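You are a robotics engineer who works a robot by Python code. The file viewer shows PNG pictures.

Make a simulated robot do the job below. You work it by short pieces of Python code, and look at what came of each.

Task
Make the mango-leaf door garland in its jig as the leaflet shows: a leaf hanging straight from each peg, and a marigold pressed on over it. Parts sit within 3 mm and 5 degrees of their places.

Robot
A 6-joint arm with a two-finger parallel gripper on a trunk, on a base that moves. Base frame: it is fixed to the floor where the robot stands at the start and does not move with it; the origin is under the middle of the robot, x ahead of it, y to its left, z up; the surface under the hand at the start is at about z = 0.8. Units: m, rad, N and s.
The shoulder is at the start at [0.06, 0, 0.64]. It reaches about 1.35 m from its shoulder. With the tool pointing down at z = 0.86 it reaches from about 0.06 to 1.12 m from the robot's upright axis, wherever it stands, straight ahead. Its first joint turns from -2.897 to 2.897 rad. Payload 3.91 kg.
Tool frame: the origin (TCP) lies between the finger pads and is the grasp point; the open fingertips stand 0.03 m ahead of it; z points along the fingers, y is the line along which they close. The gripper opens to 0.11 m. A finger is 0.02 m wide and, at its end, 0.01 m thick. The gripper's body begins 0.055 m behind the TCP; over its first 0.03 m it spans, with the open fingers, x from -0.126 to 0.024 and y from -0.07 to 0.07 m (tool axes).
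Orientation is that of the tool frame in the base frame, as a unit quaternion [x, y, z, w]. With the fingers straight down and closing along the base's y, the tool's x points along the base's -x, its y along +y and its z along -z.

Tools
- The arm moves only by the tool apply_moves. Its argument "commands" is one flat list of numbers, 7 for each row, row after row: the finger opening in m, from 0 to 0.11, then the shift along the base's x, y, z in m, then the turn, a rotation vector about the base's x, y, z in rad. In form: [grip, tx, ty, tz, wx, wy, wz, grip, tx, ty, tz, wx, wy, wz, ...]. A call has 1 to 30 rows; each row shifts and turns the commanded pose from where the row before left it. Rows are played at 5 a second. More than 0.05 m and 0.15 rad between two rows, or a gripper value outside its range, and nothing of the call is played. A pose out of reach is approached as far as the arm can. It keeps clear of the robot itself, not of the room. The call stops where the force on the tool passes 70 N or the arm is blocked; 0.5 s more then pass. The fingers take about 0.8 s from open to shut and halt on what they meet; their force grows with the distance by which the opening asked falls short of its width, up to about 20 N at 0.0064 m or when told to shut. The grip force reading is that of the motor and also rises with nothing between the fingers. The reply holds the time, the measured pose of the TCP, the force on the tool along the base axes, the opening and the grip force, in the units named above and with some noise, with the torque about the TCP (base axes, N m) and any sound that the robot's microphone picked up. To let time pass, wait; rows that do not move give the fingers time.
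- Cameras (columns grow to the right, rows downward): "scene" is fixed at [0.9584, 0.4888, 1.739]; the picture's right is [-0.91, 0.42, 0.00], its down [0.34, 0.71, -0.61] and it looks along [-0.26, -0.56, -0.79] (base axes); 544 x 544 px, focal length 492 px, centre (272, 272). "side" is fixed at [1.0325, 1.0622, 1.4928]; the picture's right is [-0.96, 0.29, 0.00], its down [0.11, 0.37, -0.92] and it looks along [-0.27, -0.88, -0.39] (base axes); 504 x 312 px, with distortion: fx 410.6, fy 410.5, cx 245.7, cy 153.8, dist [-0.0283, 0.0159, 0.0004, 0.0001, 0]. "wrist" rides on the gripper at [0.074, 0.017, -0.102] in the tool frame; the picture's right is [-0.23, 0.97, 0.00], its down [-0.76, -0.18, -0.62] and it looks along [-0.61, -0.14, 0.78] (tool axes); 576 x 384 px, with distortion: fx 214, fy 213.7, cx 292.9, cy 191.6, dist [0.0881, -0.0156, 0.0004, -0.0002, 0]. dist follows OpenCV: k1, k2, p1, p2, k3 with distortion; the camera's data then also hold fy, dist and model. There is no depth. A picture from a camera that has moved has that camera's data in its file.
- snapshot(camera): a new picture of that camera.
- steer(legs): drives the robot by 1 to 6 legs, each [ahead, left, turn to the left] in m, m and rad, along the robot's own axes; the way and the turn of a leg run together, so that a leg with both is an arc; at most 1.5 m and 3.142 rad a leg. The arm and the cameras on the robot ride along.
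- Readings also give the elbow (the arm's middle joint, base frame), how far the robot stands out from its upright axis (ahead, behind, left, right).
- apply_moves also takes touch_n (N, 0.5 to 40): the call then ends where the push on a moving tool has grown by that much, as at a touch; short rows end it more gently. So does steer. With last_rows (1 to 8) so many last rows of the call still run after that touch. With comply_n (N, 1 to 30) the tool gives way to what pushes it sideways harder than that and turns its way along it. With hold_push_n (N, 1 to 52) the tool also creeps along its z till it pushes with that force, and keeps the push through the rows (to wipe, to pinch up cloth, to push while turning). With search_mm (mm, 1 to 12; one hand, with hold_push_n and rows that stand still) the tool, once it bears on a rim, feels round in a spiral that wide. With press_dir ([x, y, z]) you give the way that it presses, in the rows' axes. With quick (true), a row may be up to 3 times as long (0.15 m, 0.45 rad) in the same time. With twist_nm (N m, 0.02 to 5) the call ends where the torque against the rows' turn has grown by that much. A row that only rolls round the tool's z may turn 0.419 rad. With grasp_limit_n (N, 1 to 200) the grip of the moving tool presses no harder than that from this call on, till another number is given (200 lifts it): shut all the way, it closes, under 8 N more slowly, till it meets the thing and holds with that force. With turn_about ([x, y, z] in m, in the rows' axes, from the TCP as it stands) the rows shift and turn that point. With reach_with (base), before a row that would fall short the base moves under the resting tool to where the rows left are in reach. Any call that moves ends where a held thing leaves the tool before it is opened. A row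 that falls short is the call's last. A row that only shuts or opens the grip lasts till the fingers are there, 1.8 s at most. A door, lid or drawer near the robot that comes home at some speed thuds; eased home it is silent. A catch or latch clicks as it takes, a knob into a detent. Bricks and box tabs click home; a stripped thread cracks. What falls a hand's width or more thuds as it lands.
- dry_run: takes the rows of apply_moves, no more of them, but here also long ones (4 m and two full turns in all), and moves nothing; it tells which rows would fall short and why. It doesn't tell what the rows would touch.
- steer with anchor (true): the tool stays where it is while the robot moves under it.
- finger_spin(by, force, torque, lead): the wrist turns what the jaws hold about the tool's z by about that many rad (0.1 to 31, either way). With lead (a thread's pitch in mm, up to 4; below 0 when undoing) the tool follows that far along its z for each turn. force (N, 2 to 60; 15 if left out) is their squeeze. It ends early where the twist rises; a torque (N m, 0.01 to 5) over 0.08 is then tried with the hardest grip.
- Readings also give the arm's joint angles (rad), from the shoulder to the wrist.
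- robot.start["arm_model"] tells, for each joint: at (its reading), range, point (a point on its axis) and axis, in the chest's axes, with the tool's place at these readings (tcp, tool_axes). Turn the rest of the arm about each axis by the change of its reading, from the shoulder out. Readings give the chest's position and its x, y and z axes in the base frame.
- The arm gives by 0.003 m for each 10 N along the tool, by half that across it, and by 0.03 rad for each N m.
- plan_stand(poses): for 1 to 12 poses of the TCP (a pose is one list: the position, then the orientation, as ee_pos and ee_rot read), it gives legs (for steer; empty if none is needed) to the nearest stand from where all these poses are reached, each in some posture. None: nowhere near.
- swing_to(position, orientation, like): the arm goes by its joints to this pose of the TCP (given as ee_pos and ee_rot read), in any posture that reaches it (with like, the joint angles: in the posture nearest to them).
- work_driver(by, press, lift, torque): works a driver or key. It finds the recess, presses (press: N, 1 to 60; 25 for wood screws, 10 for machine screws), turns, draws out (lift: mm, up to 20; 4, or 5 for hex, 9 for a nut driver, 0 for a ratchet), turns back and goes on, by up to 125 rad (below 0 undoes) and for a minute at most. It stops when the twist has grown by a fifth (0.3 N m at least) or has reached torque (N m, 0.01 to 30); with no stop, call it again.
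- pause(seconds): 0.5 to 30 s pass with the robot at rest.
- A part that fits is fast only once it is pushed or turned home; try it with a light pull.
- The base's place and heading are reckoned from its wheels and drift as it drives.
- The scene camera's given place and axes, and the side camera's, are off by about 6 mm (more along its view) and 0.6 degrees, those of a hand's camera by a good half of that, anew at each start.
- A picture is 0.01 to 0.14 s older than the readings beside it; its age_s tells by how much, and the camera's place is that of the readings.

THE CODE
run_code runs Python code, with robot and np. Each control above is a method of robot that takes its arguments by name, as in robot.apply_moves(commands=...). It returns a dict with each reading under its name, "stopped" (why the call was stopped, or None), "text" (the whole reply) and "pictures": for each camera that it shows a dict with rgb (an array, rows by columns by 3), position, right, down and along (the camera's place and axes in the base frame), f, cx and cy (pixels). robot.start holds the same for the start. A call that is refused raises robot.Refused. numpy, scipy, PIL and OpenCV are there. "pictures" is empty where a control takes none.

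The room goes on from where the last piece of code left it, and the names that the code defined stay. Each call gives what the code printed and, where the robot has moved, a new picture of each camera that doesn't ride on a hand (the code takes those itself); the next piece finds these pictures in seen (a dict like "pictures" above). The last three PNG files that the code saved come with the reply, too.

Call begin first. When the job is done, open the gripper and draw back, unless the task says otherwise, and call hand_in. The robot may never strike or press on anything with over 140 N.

Request:
begin()

```text
The code runs in /workdir/runs/start0.
t: 0.0
ee_pos: [0.2858, -0.5648, 1.077]
ee_rot: [-0.001, 1.0, 0.001, 0.0]
wrist_force: [0.4, 0.4, 0.3]
moment: [-0.01, 0.01, 0.0]
opening: 0.1099
grasp_force: 0.1
joint angles: [1.194, 0.019, 0.0, 1.539, 0.0, 1.581, -1.194]
elbow: [0.0807, -0.0517, 1.2307]
robot x, y, heading: [-0.0002, -0.0015, 0.001]
stands out: [0.412, 0.305, 0.305, 0.634]
chest position: [0.0611, 0.0003, 0.6397]
chest axes: [[1.0, 0.0, -0.0018], [0.0, 1.0, 0.002], [0.0018, -0.002, 1.0]]
at 0 s; pictures: scene, side
```

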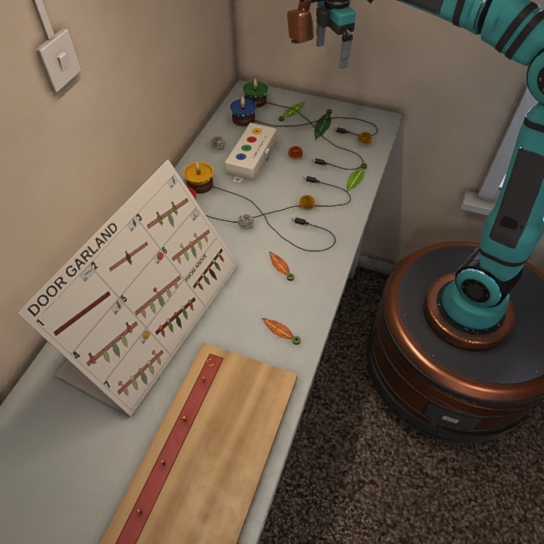

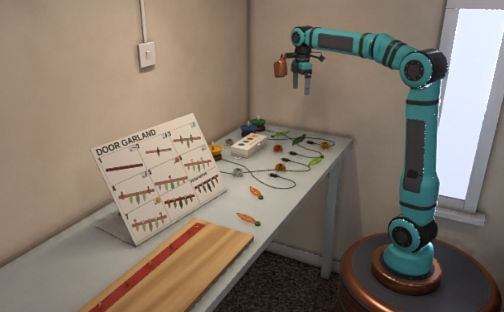

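```python
from PIL import Image
import cv2, os
print(robot.start.keys())
for k,v in robot.start.items():
    if k!='pictures': print(k, v)
def save(p, name, s=2, crop=None):
    im = p['rgb'] if isinstance(p,dict) else p
    if crop: im = im[crop[1]:crop[3], crop[0]:crop[2]]
    im = cv2.resize(im, None, fx=s, fy=s, interpolation=cv2.INTER_CUBIC)
    Image.fromarray(im).save(name)
r = robot.snapshot(camera='wrist')
print(r.keys())
p = r['pictures']['wrist']
print({k:v for k,v in p.items() if k!='rgb'})
save(p,'w.png',2)
sc = robot.start['pictures']['scene']
save(sc,'leaflet.png',4,(10,150,250,430))
save(sc,'parts.png',4,(170,70,410,360))
```

```text
dict_keys(['stopped', 'text', 't', 'ee_pos', 'ee_rot', 'wrist_force', 'moment', 'opening', 'grasp_force', 'joint angles', 'elbow', 'robot x, y, heading', 'stands out', 'chest position', 'chest axes', 'pictures', 'arm_model'])
stopped None
text t: 0.0
ee_pos: [0.2858, -0.5648, 1.077]
ee_rot: [-0.001, 1.0, 0.001, 0.0]
wrist_force: [0.4, 0.4, 0.3]
moment: [-0.01, 0.01, 0.0]
opening: 0.1099
grasp_force: 0.1
joint angles: [1.194, 0.019, 0.0, 1.539, 0.0, 1.581, -1.194]
elbow: [0.0807, -0.0517, 1.2307]
robot x, y, heading: [-0.0002, -0.0015, 0.001]
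stands out: [0.412, 0.305, 0.305, 0.634]
chest position: [0.0611, 0.0003, 0.6397]
chest axes: [[1.0, 0.0, -0.0018], [0.0, 1.0, 0.002], [0.0018, -0.002, 1.0]]
t 0.0
ee_pos [0.2858, -0.5648, 1.077]
ee_rot [-0.001, 1.0, 0.001, 0.0]
wrist_force [0.4, 0.4, 0.3]
moment [-0.01, 0.01, 0.0]
opening 0.1099
grasp_force 0.1
joint angles [1.194, 0.019, 0.0, 1.539, 0.0, 1.581, -1.194]
elbow [0.0807, -0.0517, 1.2307]
robot x, y, heading [-0.0002, -0.0015, 0.001]
stands out [0.412, 0.305, 0.305, 0.634]
chest position [0.0611, 0.0003, 0.6397]
chest axes [[1.0, 0.0, -0.0018], [0.0, 1.0, 0.002], [0.0018, -0.002, 1.0]]
arm_model {'at': [1.19346, 0.01972, 0.0, 1.53921, 0.00017, 1.58144, -1.19346], 'range': [[-2.86234, 2.86234], [-1.46608, 2.05949], [0.0, 0.0], [0.03491, 2.56563], [-2.86234, 2.86234], [-2.00713, 2.00713], [-3.00197, 3.00197]], 'point': [[-0.0009, 0.001, -0.1494], [-0.0011, 0.0013, 0.0006], [-0.0001, -0.0016, 0.1784], [0.0192, -0.0513, 0.5925], [0.0834, -0.2135, 0.6413], [0.2205, -0.5594, 0.6467], [0.2207, -0.5596, 0.5767]], 'axis': [[0.0018, -0.002, -1.0], [0.9296, 0.3685, 0.0009], [0.0, 0.0, 0.0], [0.9296, 0.3685, 0.0009], [0.3684, -0.9296, 0.0144], [0.9296, 0.3685, 0.0011], [0.0024, -0.003, -1.0]], 'slides': [False, False, False, False, False, False, False], 'tcp': [0.221, -0.56, 0.4417], 'tool_axes': [[-1.0, 0.0, -0.0024], [0.0001, 1.0, -0.003], [0.0024, -0.003, -1.0]]}
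dict_keys(['stopped', 'text', 'taken', 'pictures'])
{'position': array([ 0.2114, -0.5466,  1.1781]), 'right': array([0.2278, 0.9737, 0.0012]), 'down': array([ 0.762 , -0.179 ,  0.6224]), 'along': array([ 0.6063, -0.1408, -0.7827]), 'f': 214.0, 'cx': 292.9, 'cy': 191.6, 'fy': 213.7, 'dist': array([ 0.0881, -0.0156,  0.0004, -0.0002,  0.    ]), 'model': 'radial', 'age_s': 0.104}
at 0 s; pictures: w.png, leaflet.png, parts.png
```

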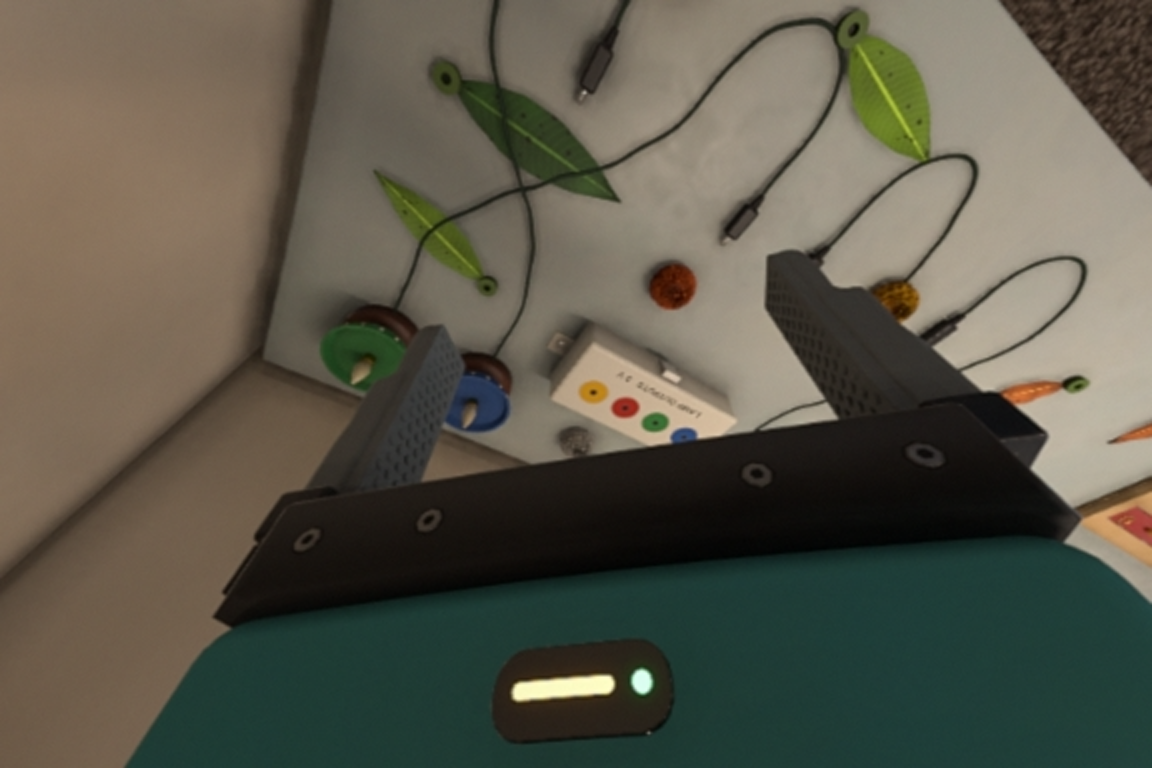

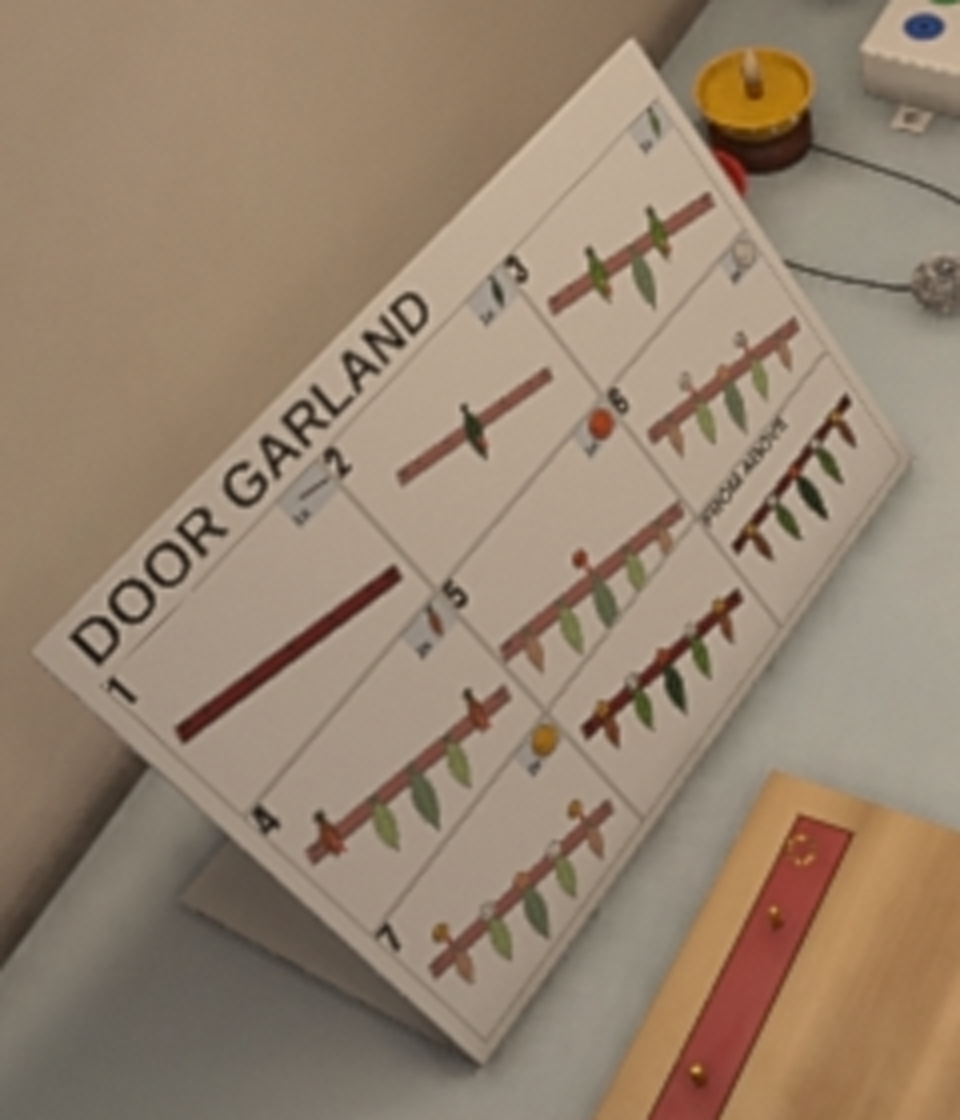

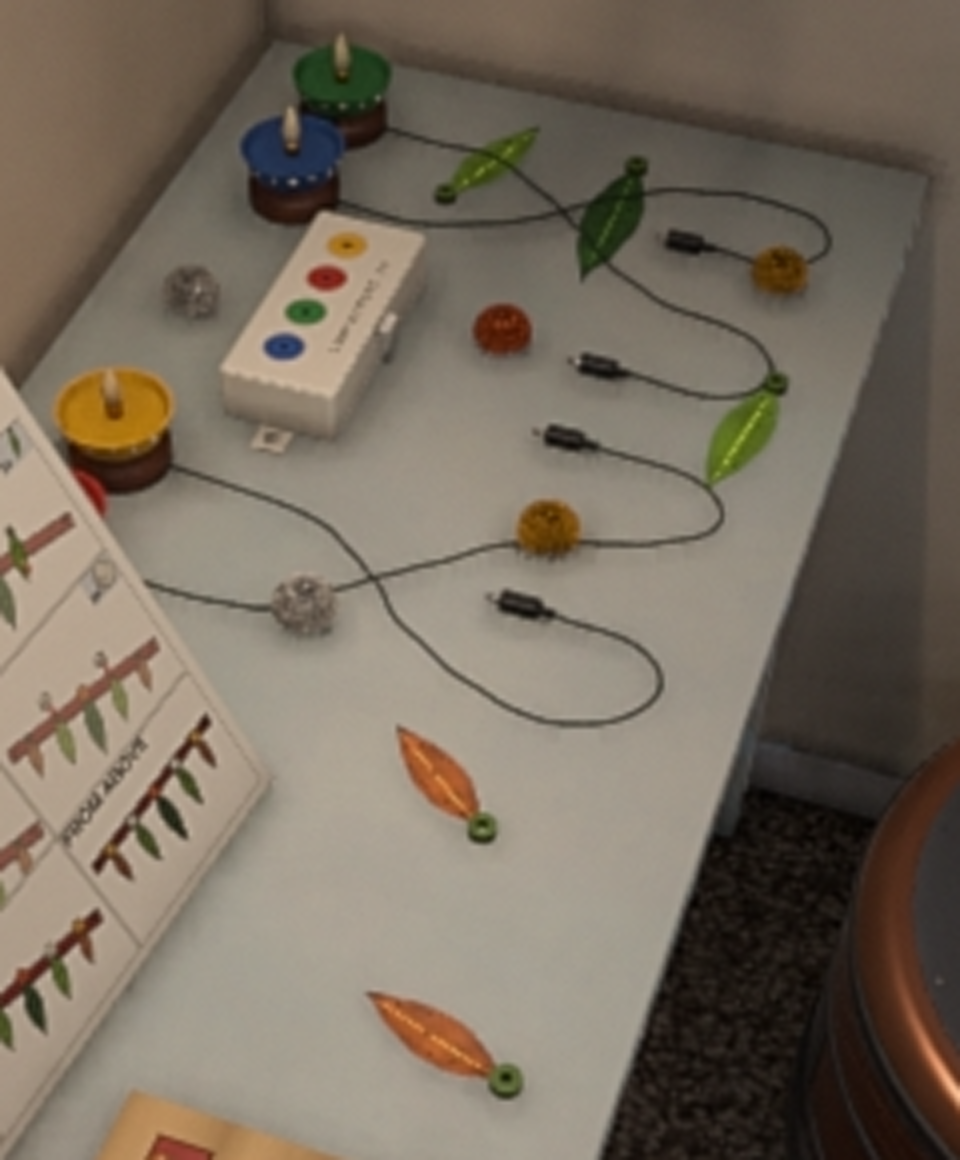

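```python
from scipy.spatial.transform import Rotation as Rot
np.set_printoptions(precision=4, suppress=True, linewidth=150)
def KD(p):
    K=np.array([[p['f'],0,p['cx']],[0,p.get('fy',p['f']),p['cy']],[0,0,1.]])
    D=np.array(p.get('dist',np.zeros(5)),float)
    return K,D
def Rc(p): return np.stack([p['right'],p['down'],p['along']],1).astype(float)
def ray(p,u,v):
    K,D=KD(p)
    n=cv2.undistortPointsIter(np.array([[[u,v]]],float),K,D,None,None,(3,100,1e-10))[0,0]
    d=Rc(p)@np.array([n[0],n[1],1.]); return np.array(p['position'],float), d/np.linalg.norm(d)
def onz(p,u,v,z):
    o,d=ray(p,u,v); return o+d*(z-o[2])/d[2]
def proj(p,X):
    K,D=KD(p); X=np.atleast_2d(X).astype(float)
    c=(X-p['position'])@Rc(p)
    return cv2.projectPoints(c.reshape(-1,1,3),np.zeros(3),np.zeros(3),K,D)[0].reshape(-1,2)
def tri(obs):
    A=np.zeros((3,3));b=np.zeros(3)
    for p,u,v in obs:
        o,d=ray(p,u,v);M=np.eye(3)-np.outer(d,d);A+=M;b+=M@o
    X=np.linalg.solve(A,b)
    return X,[proj(p,X)[0]-[u,v] for p,u,v in obs]
sd=robot.start['pictures']['side']
for n,(u,v) in dict(peg1=(204,379),peg2=(184,418),peg3=(163,462),peg4=(139,511),jigc1=(204,343),jigc2=(296,373),o1=(290,277),o2=(296,340),dark=(329,111),lg1=(281,118),lg2=(364,166),red=(295,152),y1=(365,137),y2=(307,202),w1=(218,143),w2=(246,221),lfl1=(130,416),lfl2=(238,266),tc1=(402,113),tc2=(238,80),te=(262,543)).items():
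    print(n,onz(sc,u,v,0.8))
print(tri([(sc,19,312),(sd,91,149)]),tri([(sc,168,160),(sd,194,113)]),tri([(sc,130,416),(sd,136,246)]),tri([(sc,238,266),(sd,227,190)]))
print(tri([(sc,296,373),(sd,253,235)]),tri([(sc,296,340),(sd,257,224)]))
save(sd,'side.png',3)
```

```text
peg1 [0.8942 0.0206 0.8   ]
peg2 [0.9587 0.0821 0.8   ]
peg3 [1.0215 0.1458 0.8   ]
peg4 [1.0849 0.2086 0.8   ]
jigc1 [ 0.8646 -0.0594  0.8   ]
jigc2 [0.7156 0.0894 0.8   ]
o1 [ 0.6147 -0.1417  0.8   ]
o2 [0.68  0.019 0.8  ]
dark [ 0.1977 -0.6959  0.8   ]
lg1 [ 0.3556 -0.7278  0.8   ]
lg2 [ 0.2388 -0.4142  0.8   ]
red [ 0.3919 -0.5565  0.8   ]
y1 [ 0.164  -0.5295  0.8   ]
y2 [ 0.4584 -0.3522  0.8   ]
w1 [ 0.5847 -0.6944  0.8   ]
w2 [ 0.6371 -0.3572  0.8   ]
lfl1 [1.0538 0.033  0.8   ]
lfl2 [ 0.7148 -0.226   0.8   ]
tc1 [-0.0109 -0.5859  0.8   ]
tc2 [ 0.3945 -0.9912  0.8   ]
te [0.91   0.3457 0.8   ]
(array([ 1.1427, -0.0919,  1.0588]), [array([ 2.4442, -0.3588]), array([-1.366 , -0.1997])]) (array([ 0.7992, -0.3679,  1.0517]), [array([ 2.078 , -0.3904]), array([-1.2598,  0.0812])]) (array([1.0513, 0.0307, 0.7943]), [array([ 1.5604, -0.4369]), array([-1.1172,  0.0309])]) (array([ 0.7111, -0.2333,  0.7902]), [array([ 0.4388, -0.1108]), array([-0.3232,  0.0601])])
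(array([0.7161, 0.092 , 0.8058]), [array([ 0.478 , -0.1568]), array([-0.3723,  0.0912])]) (array([0.6765, 0.0134, 0.7887]), [array([ 0.0679, -0.0289]), array([-0.0732,  0.0315])])
at 0 s; pictures: side.png
```

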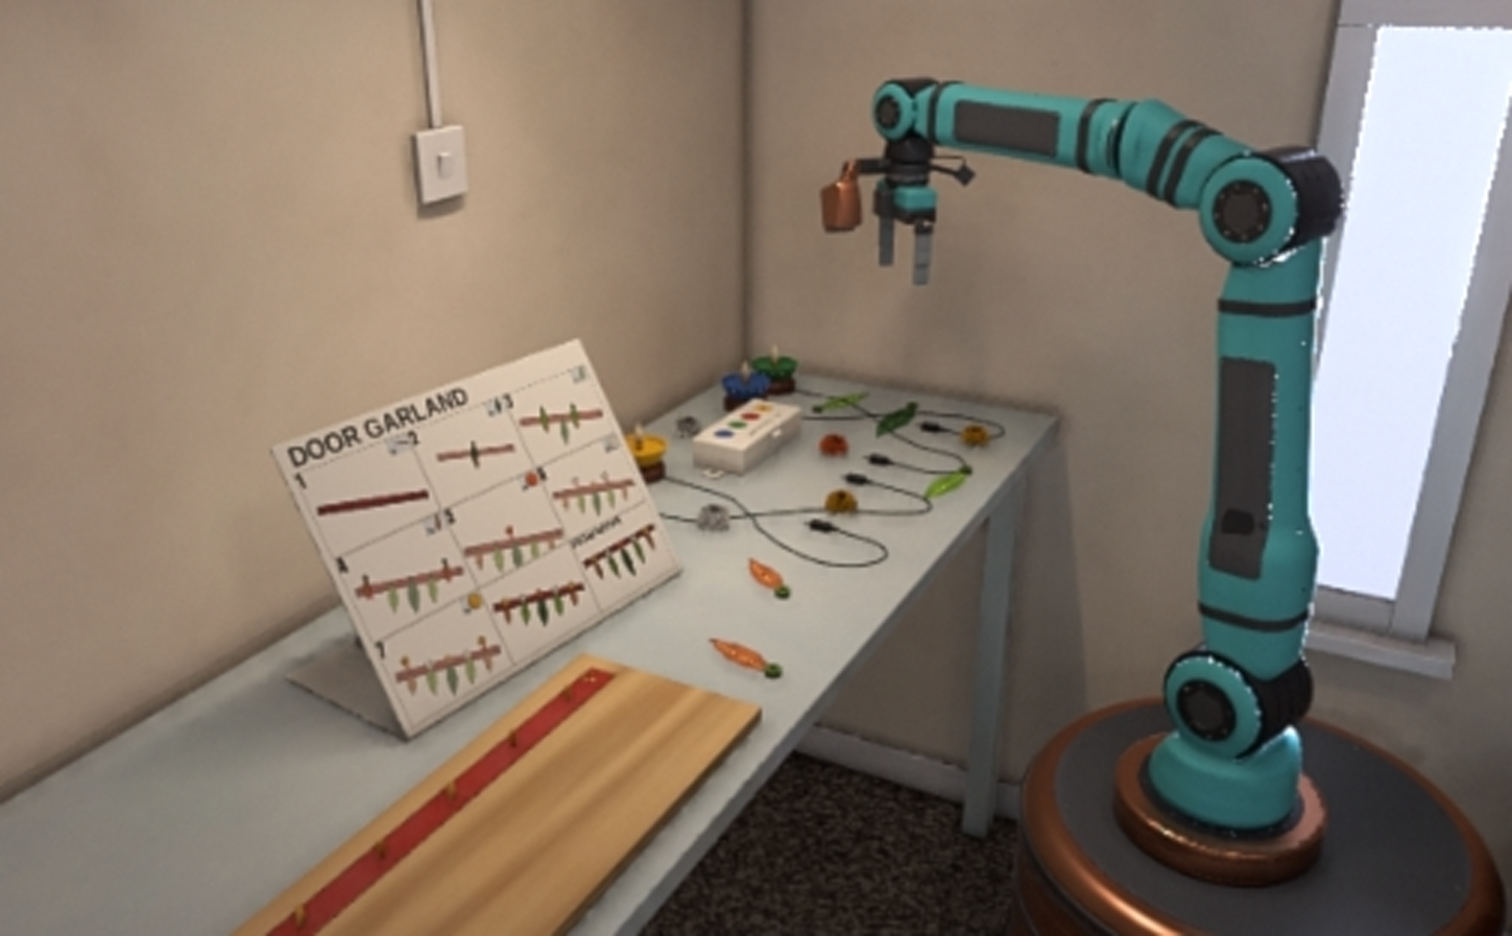

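```python
S={}
def upd(r):
    if 'ee_pos' in r:
        S['p']=np.array(r['ee_pos'],float); S['R']=Rot.from_quat(r['ee_rot']); S['r']=r
    return r
def brief(r):
    print('pos',r['ee_pos'],'rot',r['ee_rot'],'F',r['wrist_force'],'open',r['opening'],'gf',r['grasp_force'],'stop',r['stopped'])
r=upd(robot.steer(legs=[[0.19,0.19,0]]))
print(r['text'])
```

```text
t: 2.2
ee_pos: [0.4744, -0.3709, 1.0764]
ee_rot: [-0.003, 1.0, 0.001, -0.002]
wrist_force: [-1.3, 0.2, -0.6]
moment: [0.01, 0.01, 0.0]
opening: 0.1099
grasp_force: 0.0
joint angles: [1.194, 0.021, 0.0, 1.538, 0.0, 1.583, -1.194]
elbow: [0.2718, 0.1375, 1.2311]
robot x, y, heading: [0.1894, 0.1967, 0.004]
stands out: [0.412, 0.305, 0.305, 0.635]
chest position: [0.2494, 0.1919, 0.639]
chest axes: [[1.0, 0.0048, -0.0018], [-0.0048, 1.0, 0.002], [0.0018, -0.0019, 1.0]]
at 2 s; pictures: scene, side
```

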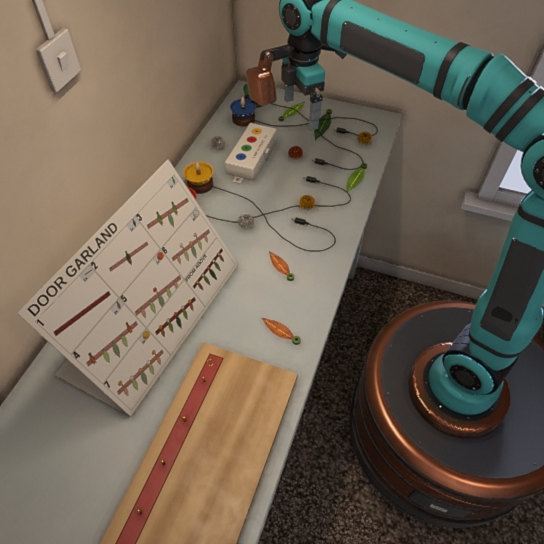

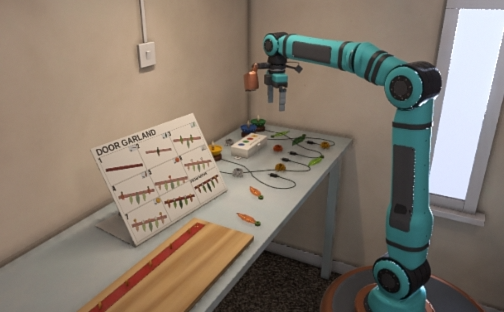

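```python
R0=Rot.from_quat([0,1,0,0])
def ori(yaw,tilt=0):
    # yaw deg: heading that the camera looks to; tilt>0: fingers lean toward that heading
    return Rot.from_euler('z',yaw,degrees=True)*Rot.from_euler('y',-tilt,degrees=True)*R0
S['g']=0.11
def rows_to(p,R=None,g=None,step=0.04,rstep=0.13,p0=None,R0_=None):
    p0=S['p'] if p0 is None else p0; Ra=S['R'] if R0_ is None else R0_
    R=Ra if R is None else R
    g=S['g'] if g is None else g
    dp=np.array(p,float)-p0; w=(R*Ra.inv()).as_rotvec()
    n=int(max(1,np.ceil(np.linalg.norm(dp)/step),np.ceil(np.linalg.norm(w)/rstep)))
    return [[g,*(dp/n),*(w/n)] for _ in range(n)]
def play(rows,**kw):
    r=None
    for i in range(0,len(rows),30):
        r=upd(robot.apply_moves(commands=[float(x) for row in rows[i:i+30] for x in row],**kw))
        S['g']=rows[min(i+29,len(rows)-1)][0]
        if r['stopped']: print('STOPPED',r['stopped']); break
    return r
def goto(p,R=None,g=None,step=0.04,rstep=0.13,**kw):
    return play(rows_to(p,R,g,step,rstep),**kw)
def dry(p,R=None):
    rows=rows_to(p,R,step=0.2,rstep=0.5)
    return robot.dry_run(commands=[float(x) for row in rows for x in row])['text']
def wrist():
    p=robot.snapshot(camera='wrist')['pictures']['wrist']; p['ee_p']=S['p'].copy(); p['ee_R']=S['R']; return p
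print(ori(-52,35).as_matrix())
r=goto([0.55,-0.15,1.12],ori(-52)); brief(r)
print(dry([0.85,-0.07,1.04],ori(-52,35)))
r=goto([0.74,0.0,1.10],ori(-52,35)); brief(r)
r=goto([0.85,-0.07,1.04],ori(-52,35)); brief(r)
print(r['text'], r['pictures'].keys())
pl=wrist(); save(pl,'w.png',3)
```

```text
[[-0.5043  0.788   0.3531]
 [ 0.6455  0.6157 -0.452 ]
 [-0.5736 -0.     -0.8192]]
pos [0.55, -0.1489, 1.1227] rot [0.437, 0.899, -0.003, 0.0] F [-0.1, -0.1, 0.0] open 0.1099 gf 0.1 stop None
every row is in reach
pos [0.7397, 0.0009, 1.1006] rot [0.42, 0.857, -0.128, 0.271] F [-0.2, -0.2, -0.3] open 0.1099 gf 0.1 stop None
pos [0.8526, -0.0725, 1.0404] rot [0.419, 0.857, -0.132, 0.271] F [0.0, -0.2, -0.1] open 0.1099 gf 0.2 stop None
t: 9.5
ee_pos: [0.8526, -0.0725, 1.0404]
ee_rot: [0.419, 0.857, -0.132, 0.271]
wrist_force: [0.0, -0.2, -0.1]
moment: [-0.04, -0.01, -0.01]
opening: 0.1099
grasp_force: 0.2
joint angles: [0.318, -0.068, 0.0, 1.766, -0.407, 0.955, 0.752]
elbow: [0.2558, 0.1924, 1.2331]
joints allow a turn about the tool's z of: [2.269, -3.665]
robot x, y, heading: [0.1893, 0.1966, 0.004]
stands out: [0.75, 0.305, 0.305, 0.338]
chest position: [0.2503, 0.1924, 0.6393]
chest axes: [[1.0, 0.0046, -0.0027], [-0.0046, 1.0, 0.0006], [0.0027, -0.0006, 1.0]] dict_keys([])
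at 10 s; pictures: scene, side, w.png
```

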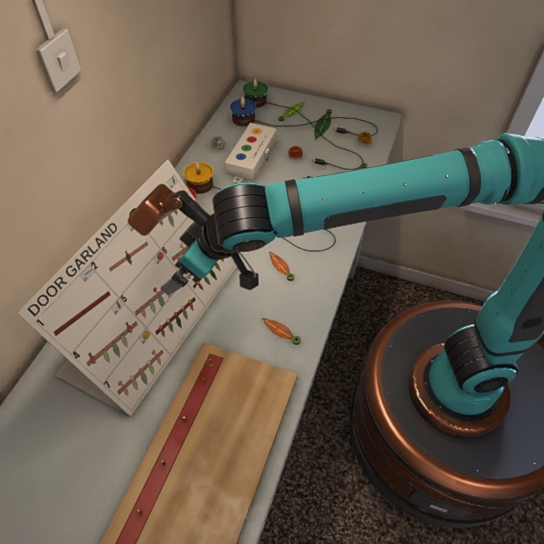

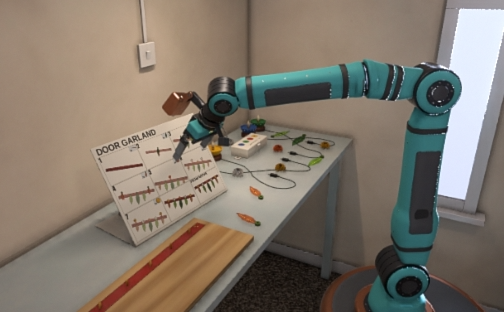

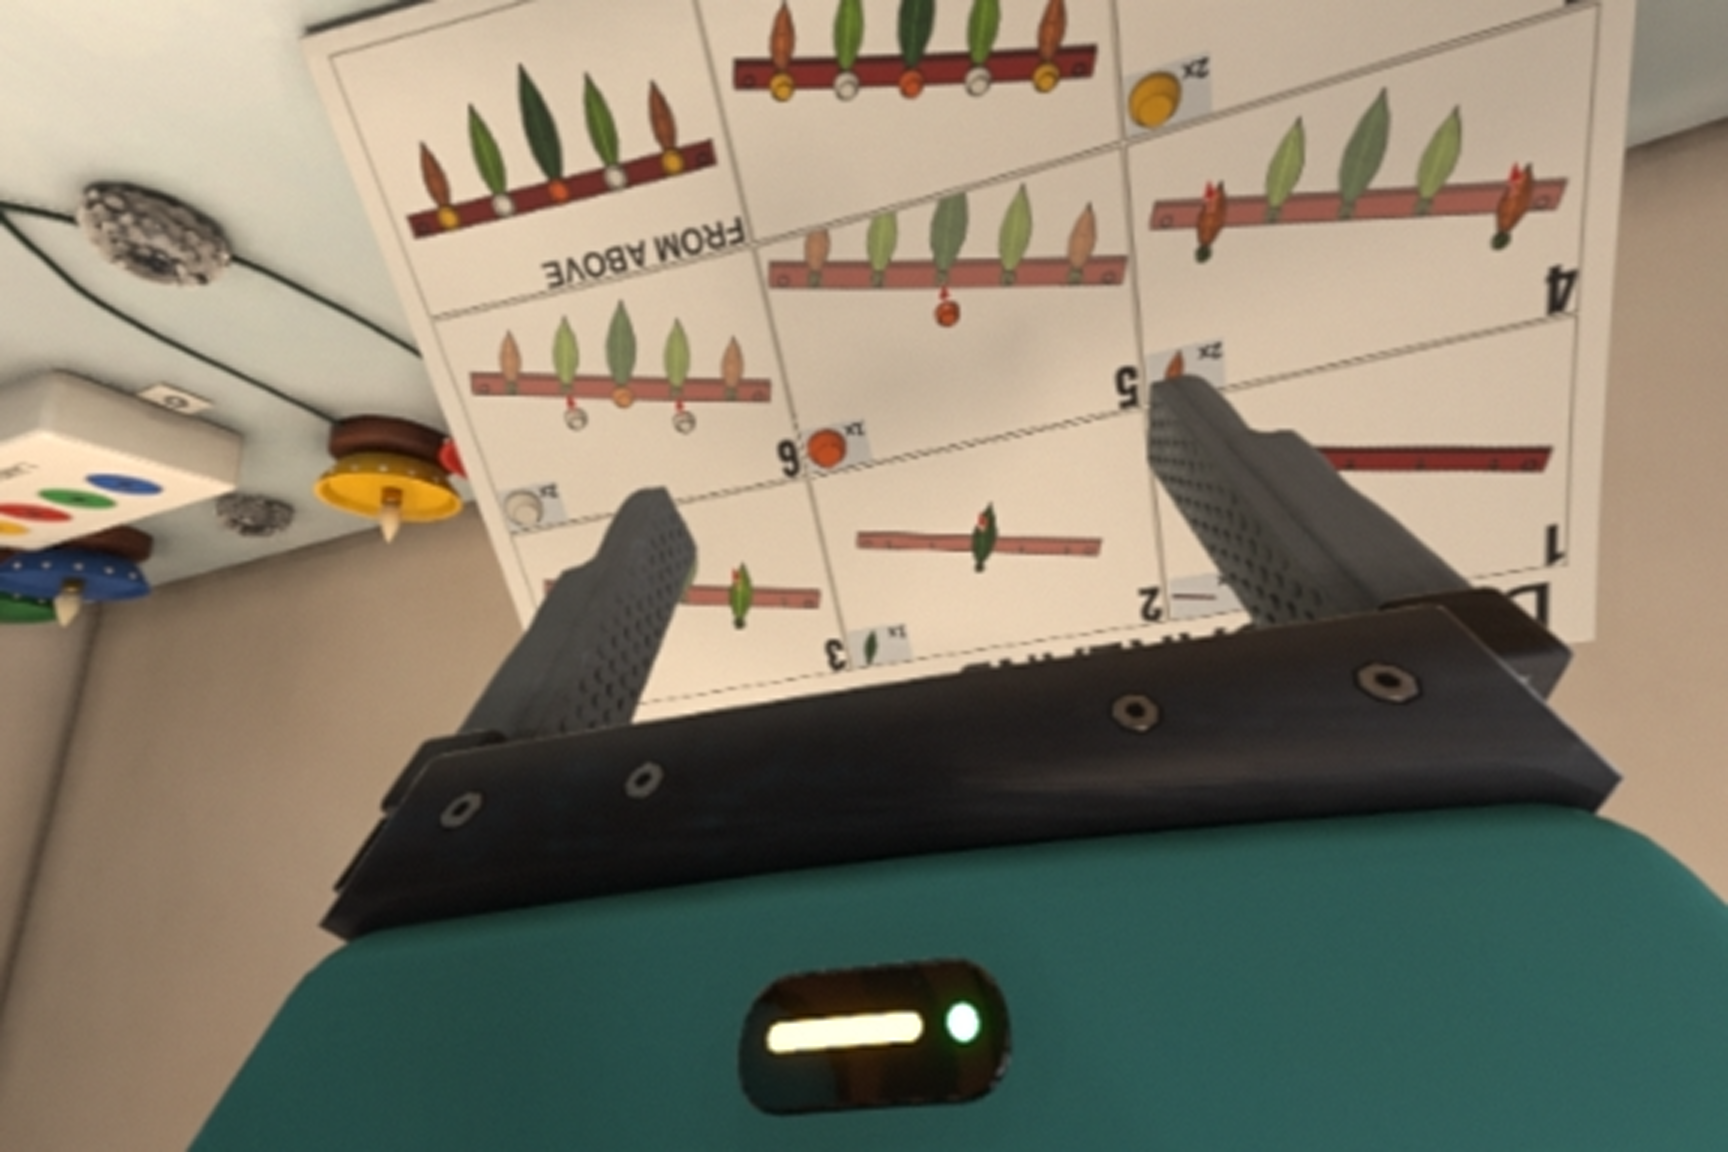

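```python
r=upd(robot.pause(seconds=0.5)); brief(r)
A_=np.array([1,1,0])/2**.5; B_=np.array([1,-1,0])/2**.5
def ab(a,b,z): return a*A_+b*B_+np.array([0,0,z])
def toab(p): p=np.array(p); return np.array([p@A_,p@B_,p[2]])
r=goto([0.78,0.04,1.08],ori(-45,20)); brief(r)
r=goto(ab(0.82,0.60,1.0),ori(-45,0)); brief(r)
r=upd(robot.pause(seconds=0.5)); brief(r)
J=[wrist()]; save(J[0],'w.png',3)
```

```text
pos [0.8515, -0.0714, 1.0394] rot [0.419, 0.857, -0.132, 0.271] F [-0.3, -0.7, 0.0] open 0.1099 gf 0.1 stop None
pos [0.7788, 0.0424, 1.0806] rot [0.375, 0.911, -0.069, 0.159] F [-0.4, 0.2, 0.4] open 0.1099 gf 0.1 stop None
pos [1.0041, 0.1543, 1.0007] rot [0.383, 0.924, 0.002, -0.001] F [0.0, 0.9, 0.0] open 0.1099 gf 0.0 stop None
pos [1.0041, 0.1543, 1.0006] rot [0.383, 0.924, 0.002, -0.001] F [-0.5, 0.4, 0.0] open 0.1099 gf 0.0 stop None
at 15 s; pictures: scene, side, w.png
```

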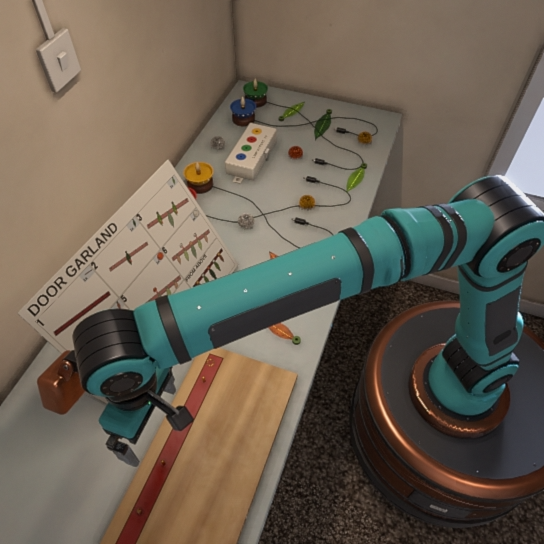

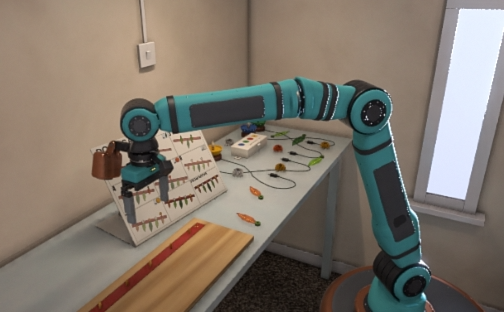

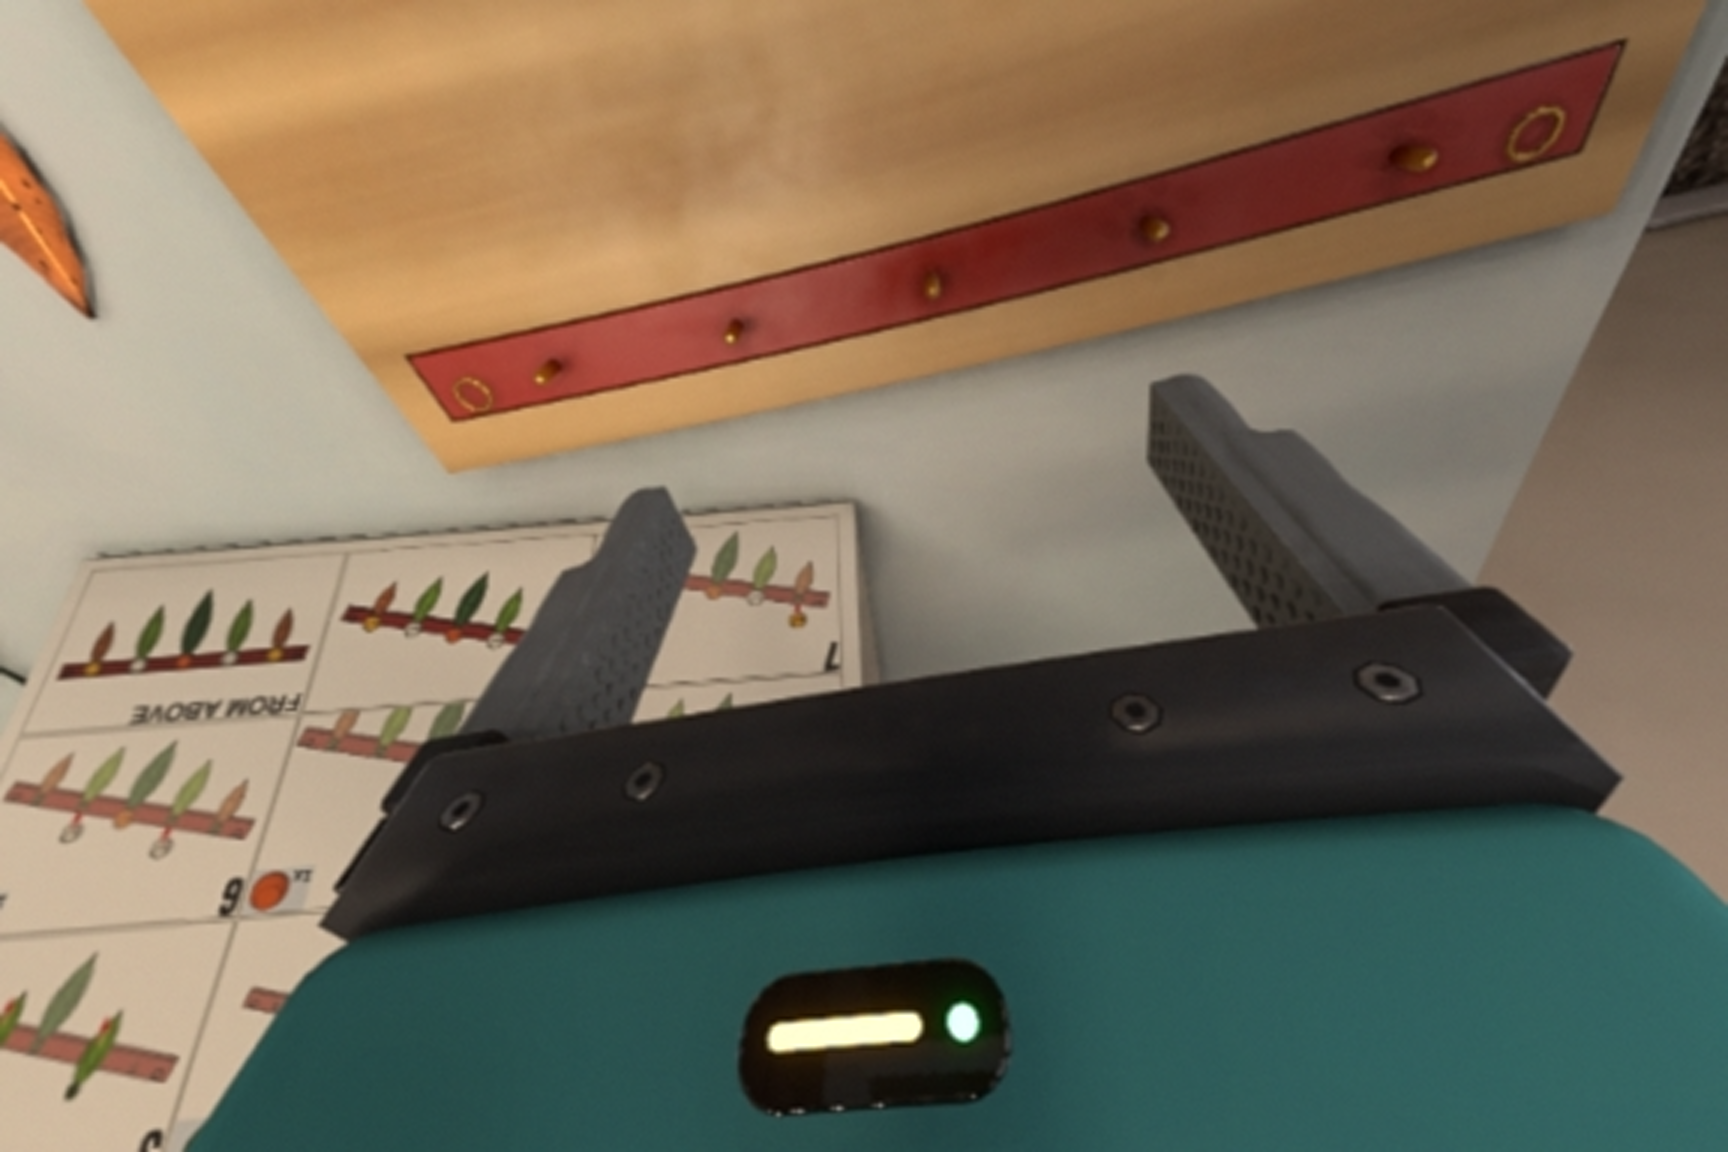

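```python
def settle(t=0.5): return upd(robot.pause(seconds=t))
def look(p,R=None,**kw):
    r=goto(p,R,**kw); settle(); return wrist()
for (a,b,z,yaw) in [(0.82,0.58,0.92,-45),(0.95,0.60,0.90,-45),(0.95,0.60,0.93,-135),(0.82,0.60,0.90,-135),(0.70,0.58,0.91,-45),(0.70,0.60,0.93,45),(0.88,0.61,0.90,45),(0.90,0.63,0.93,125),(0.84,0.62,0.98,125)]:
    J.append(look(ab(a,b,z),ori(yaw))); print(toab(S['p']),S['r']['joint angles'])
def mosaic(ims,name,cols=3,s=1):
    ims=[(i['rgb'] if isinstance(i,dict) else i) for i in ims]
    while len(ims)%cols: ims.append(np.zeros_like(ims[0]))
    m=np.vstack([np.hstack(ims[i:i+cols]) for i in range(0,len(ims),cols)])
    save(m,name,s)
mosaic(J[1:],'m.png')
```

```text
[0.8202 0.5808 0.9198] [0.037, 0.253, 0.0, 1.536, 0.002, 1.346, 0.752]
[0.9511 0.6008 0.9003] [-0.061, 0.445, 0.0, 1.292, -0.007, 1.401, 0.852]
[0.9499 0.5996 0.9292] [-0.059, 0.442, 0.0, 1.244, 0.0, 1.456, 2.423]
[0.8195 0.5993 0.9003] [0.054, 0.279, 0.0, 1.536, 0.0, 1.319, 2.307]
[0.6996 0.581  0.9104] [0.168, 0.131, 0.0, 1.716, 0.002, 1.295, 0.625]
[0.7007 0.5994 0.9289] [0.185, 0.148, 0.0, 1.656, 0.007, 1.33, -0.97]
[0.8792 0.61   0.8983] [0.007, 0.367, 0.0, 1.412, 0.002, 1.361, -0.791]
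[0.901  0.6299 0.9314] [0.005, 0.412, 0.0, 1.285, 0.0, 1.44, -2.176]
[0.8393 0.6202 0.982 ] [0.052, 0.316, 0.0, 1.337, -0.002, 1.477, -2.231]
at 38 s; pictures: scene, side, m.png
```

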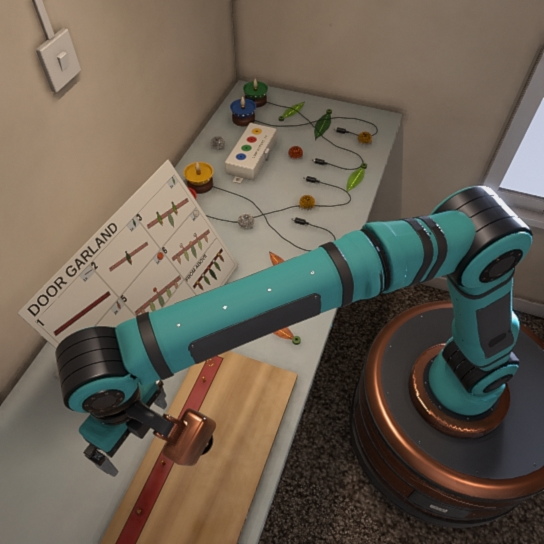

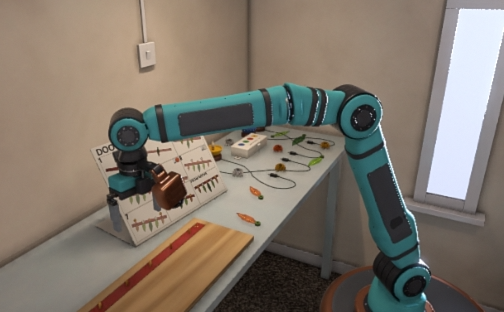

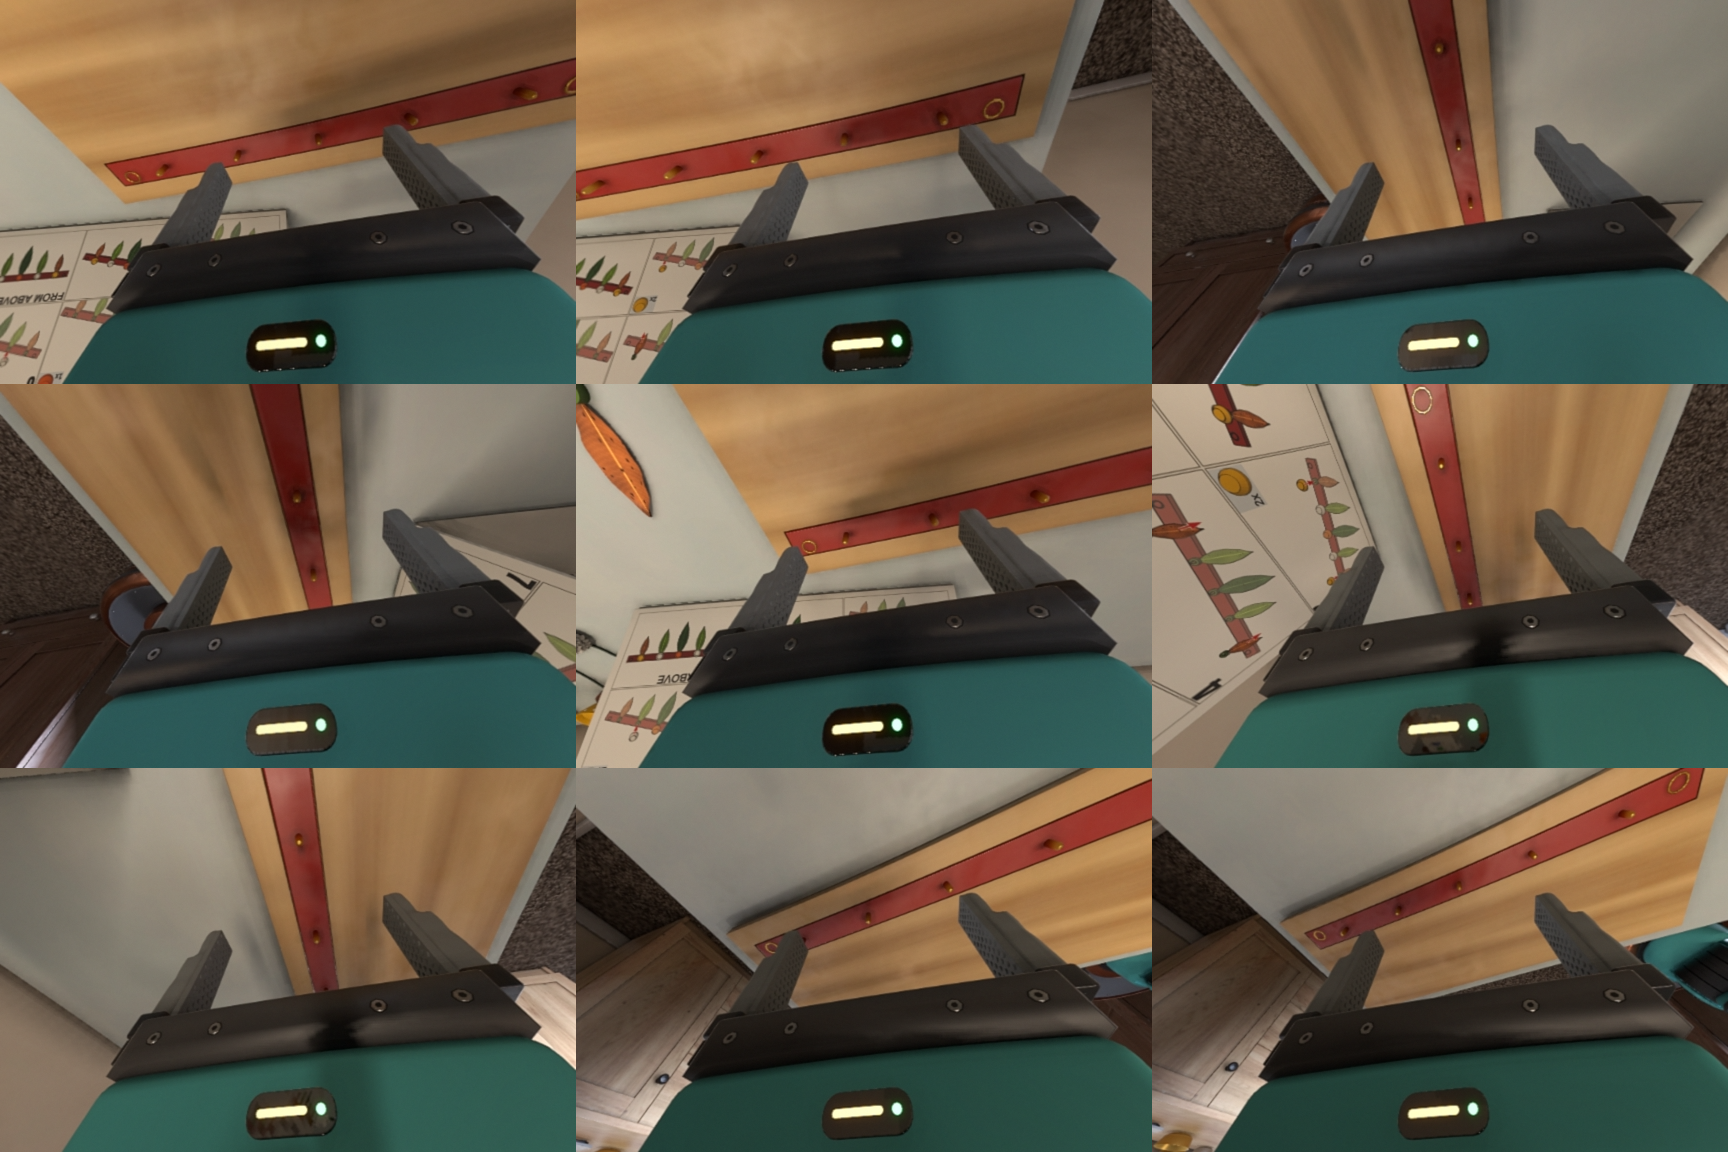

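```python
import pickle
gl=[(J[0],473/3-.33,395/3-.33),(J[1],133,177),(J[5],233,163),(J[6],270,16),(J[9],527,14)]
gr=[(J[0],1536/3-.33,133/3-.33),(J[2],418,108),(J[8],195,179),(J[9],167,167)]
for o in (gl,gr):
    X,res=tri(o); print(toab(X),np.round(res,1).tolist())
def rect(p,a0,a1,b0,b1,z,res=0.0005):
    # top view: columns = -a (a1 at left), rows = -b (b1 at top): as seen from the robot's side
    aa=np.arange(a1,a0,-res); bb=np.arange(b1,b0,-res)
    Ag,Bg=np.meshgrid(aa,bb)
    X=Ag[...,None]*A_+Bg[...,None]*B_+np.array([0,0,z])
    c=(X.reshape(-1,3)-p['position'])@Rc(p)
    K,D=KD(p); x=c[:,0]/c[:,2]; y=c[:,1]/c[:,2]; r2=x*x+y*y
    k=1+D[0]*r2+D[1]*r2**2+D[4]*r2**3
    u=K[0,0]*(x*k+2*D[2]*x*y+D[3]*(r2+2*x*x))+K[0,2]; v=K[1,1]*(y*k+D[2]*(r2+2*y*y)+2*D[3]*x*y)+K[1,2]
    bad=(c[:,2]<0.01)|(r2>3); u[bad]=-10; v[bad]=-10
    return cv2.remap(p['rgb'],u.reshape(Ag.shape).astype(np.float32),v.reshape(Ag.shape).astype(np.float32),cv2.INTER_CUBIC)
zb=tri(gl)[0][2]
mosaic([rect(p,0.56,1.10,0.585,0.645,zb,0.0004) for p in J],'m.png',1)
for p in J[:3]:
    print(p['ee_R'].inv().apply(p['position']-p['ee_p']), (p['ee_R'].inv()*Rot.from_matrix(Rc(p))).as_rotvec())
```

```text
[0.6279 0.6032 0.8158] [[-2.2, -0.1], [-5.0, 0.6], [-1.5, -1.0], [-5.5, 3.1], [-11.2, 4.3]]
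[1.0491 0.6066 0.814 ] [[-5.1, -0.7], [-7.0, -1.2], [-3.7, 1.3], [-3.9, 1.2]]
[ 0.0756  0.0175 -0.1008] [-0.4821 -0.6065  1.7234]
[ 0.0751  0.0177 -0.0997] [-0.4792 -0.6041  1.7203]
[ 0.0742  0.0173 -0.1003] [-0.479  -0.6047  1.7235]
at 38 s; pictures: m.png
```

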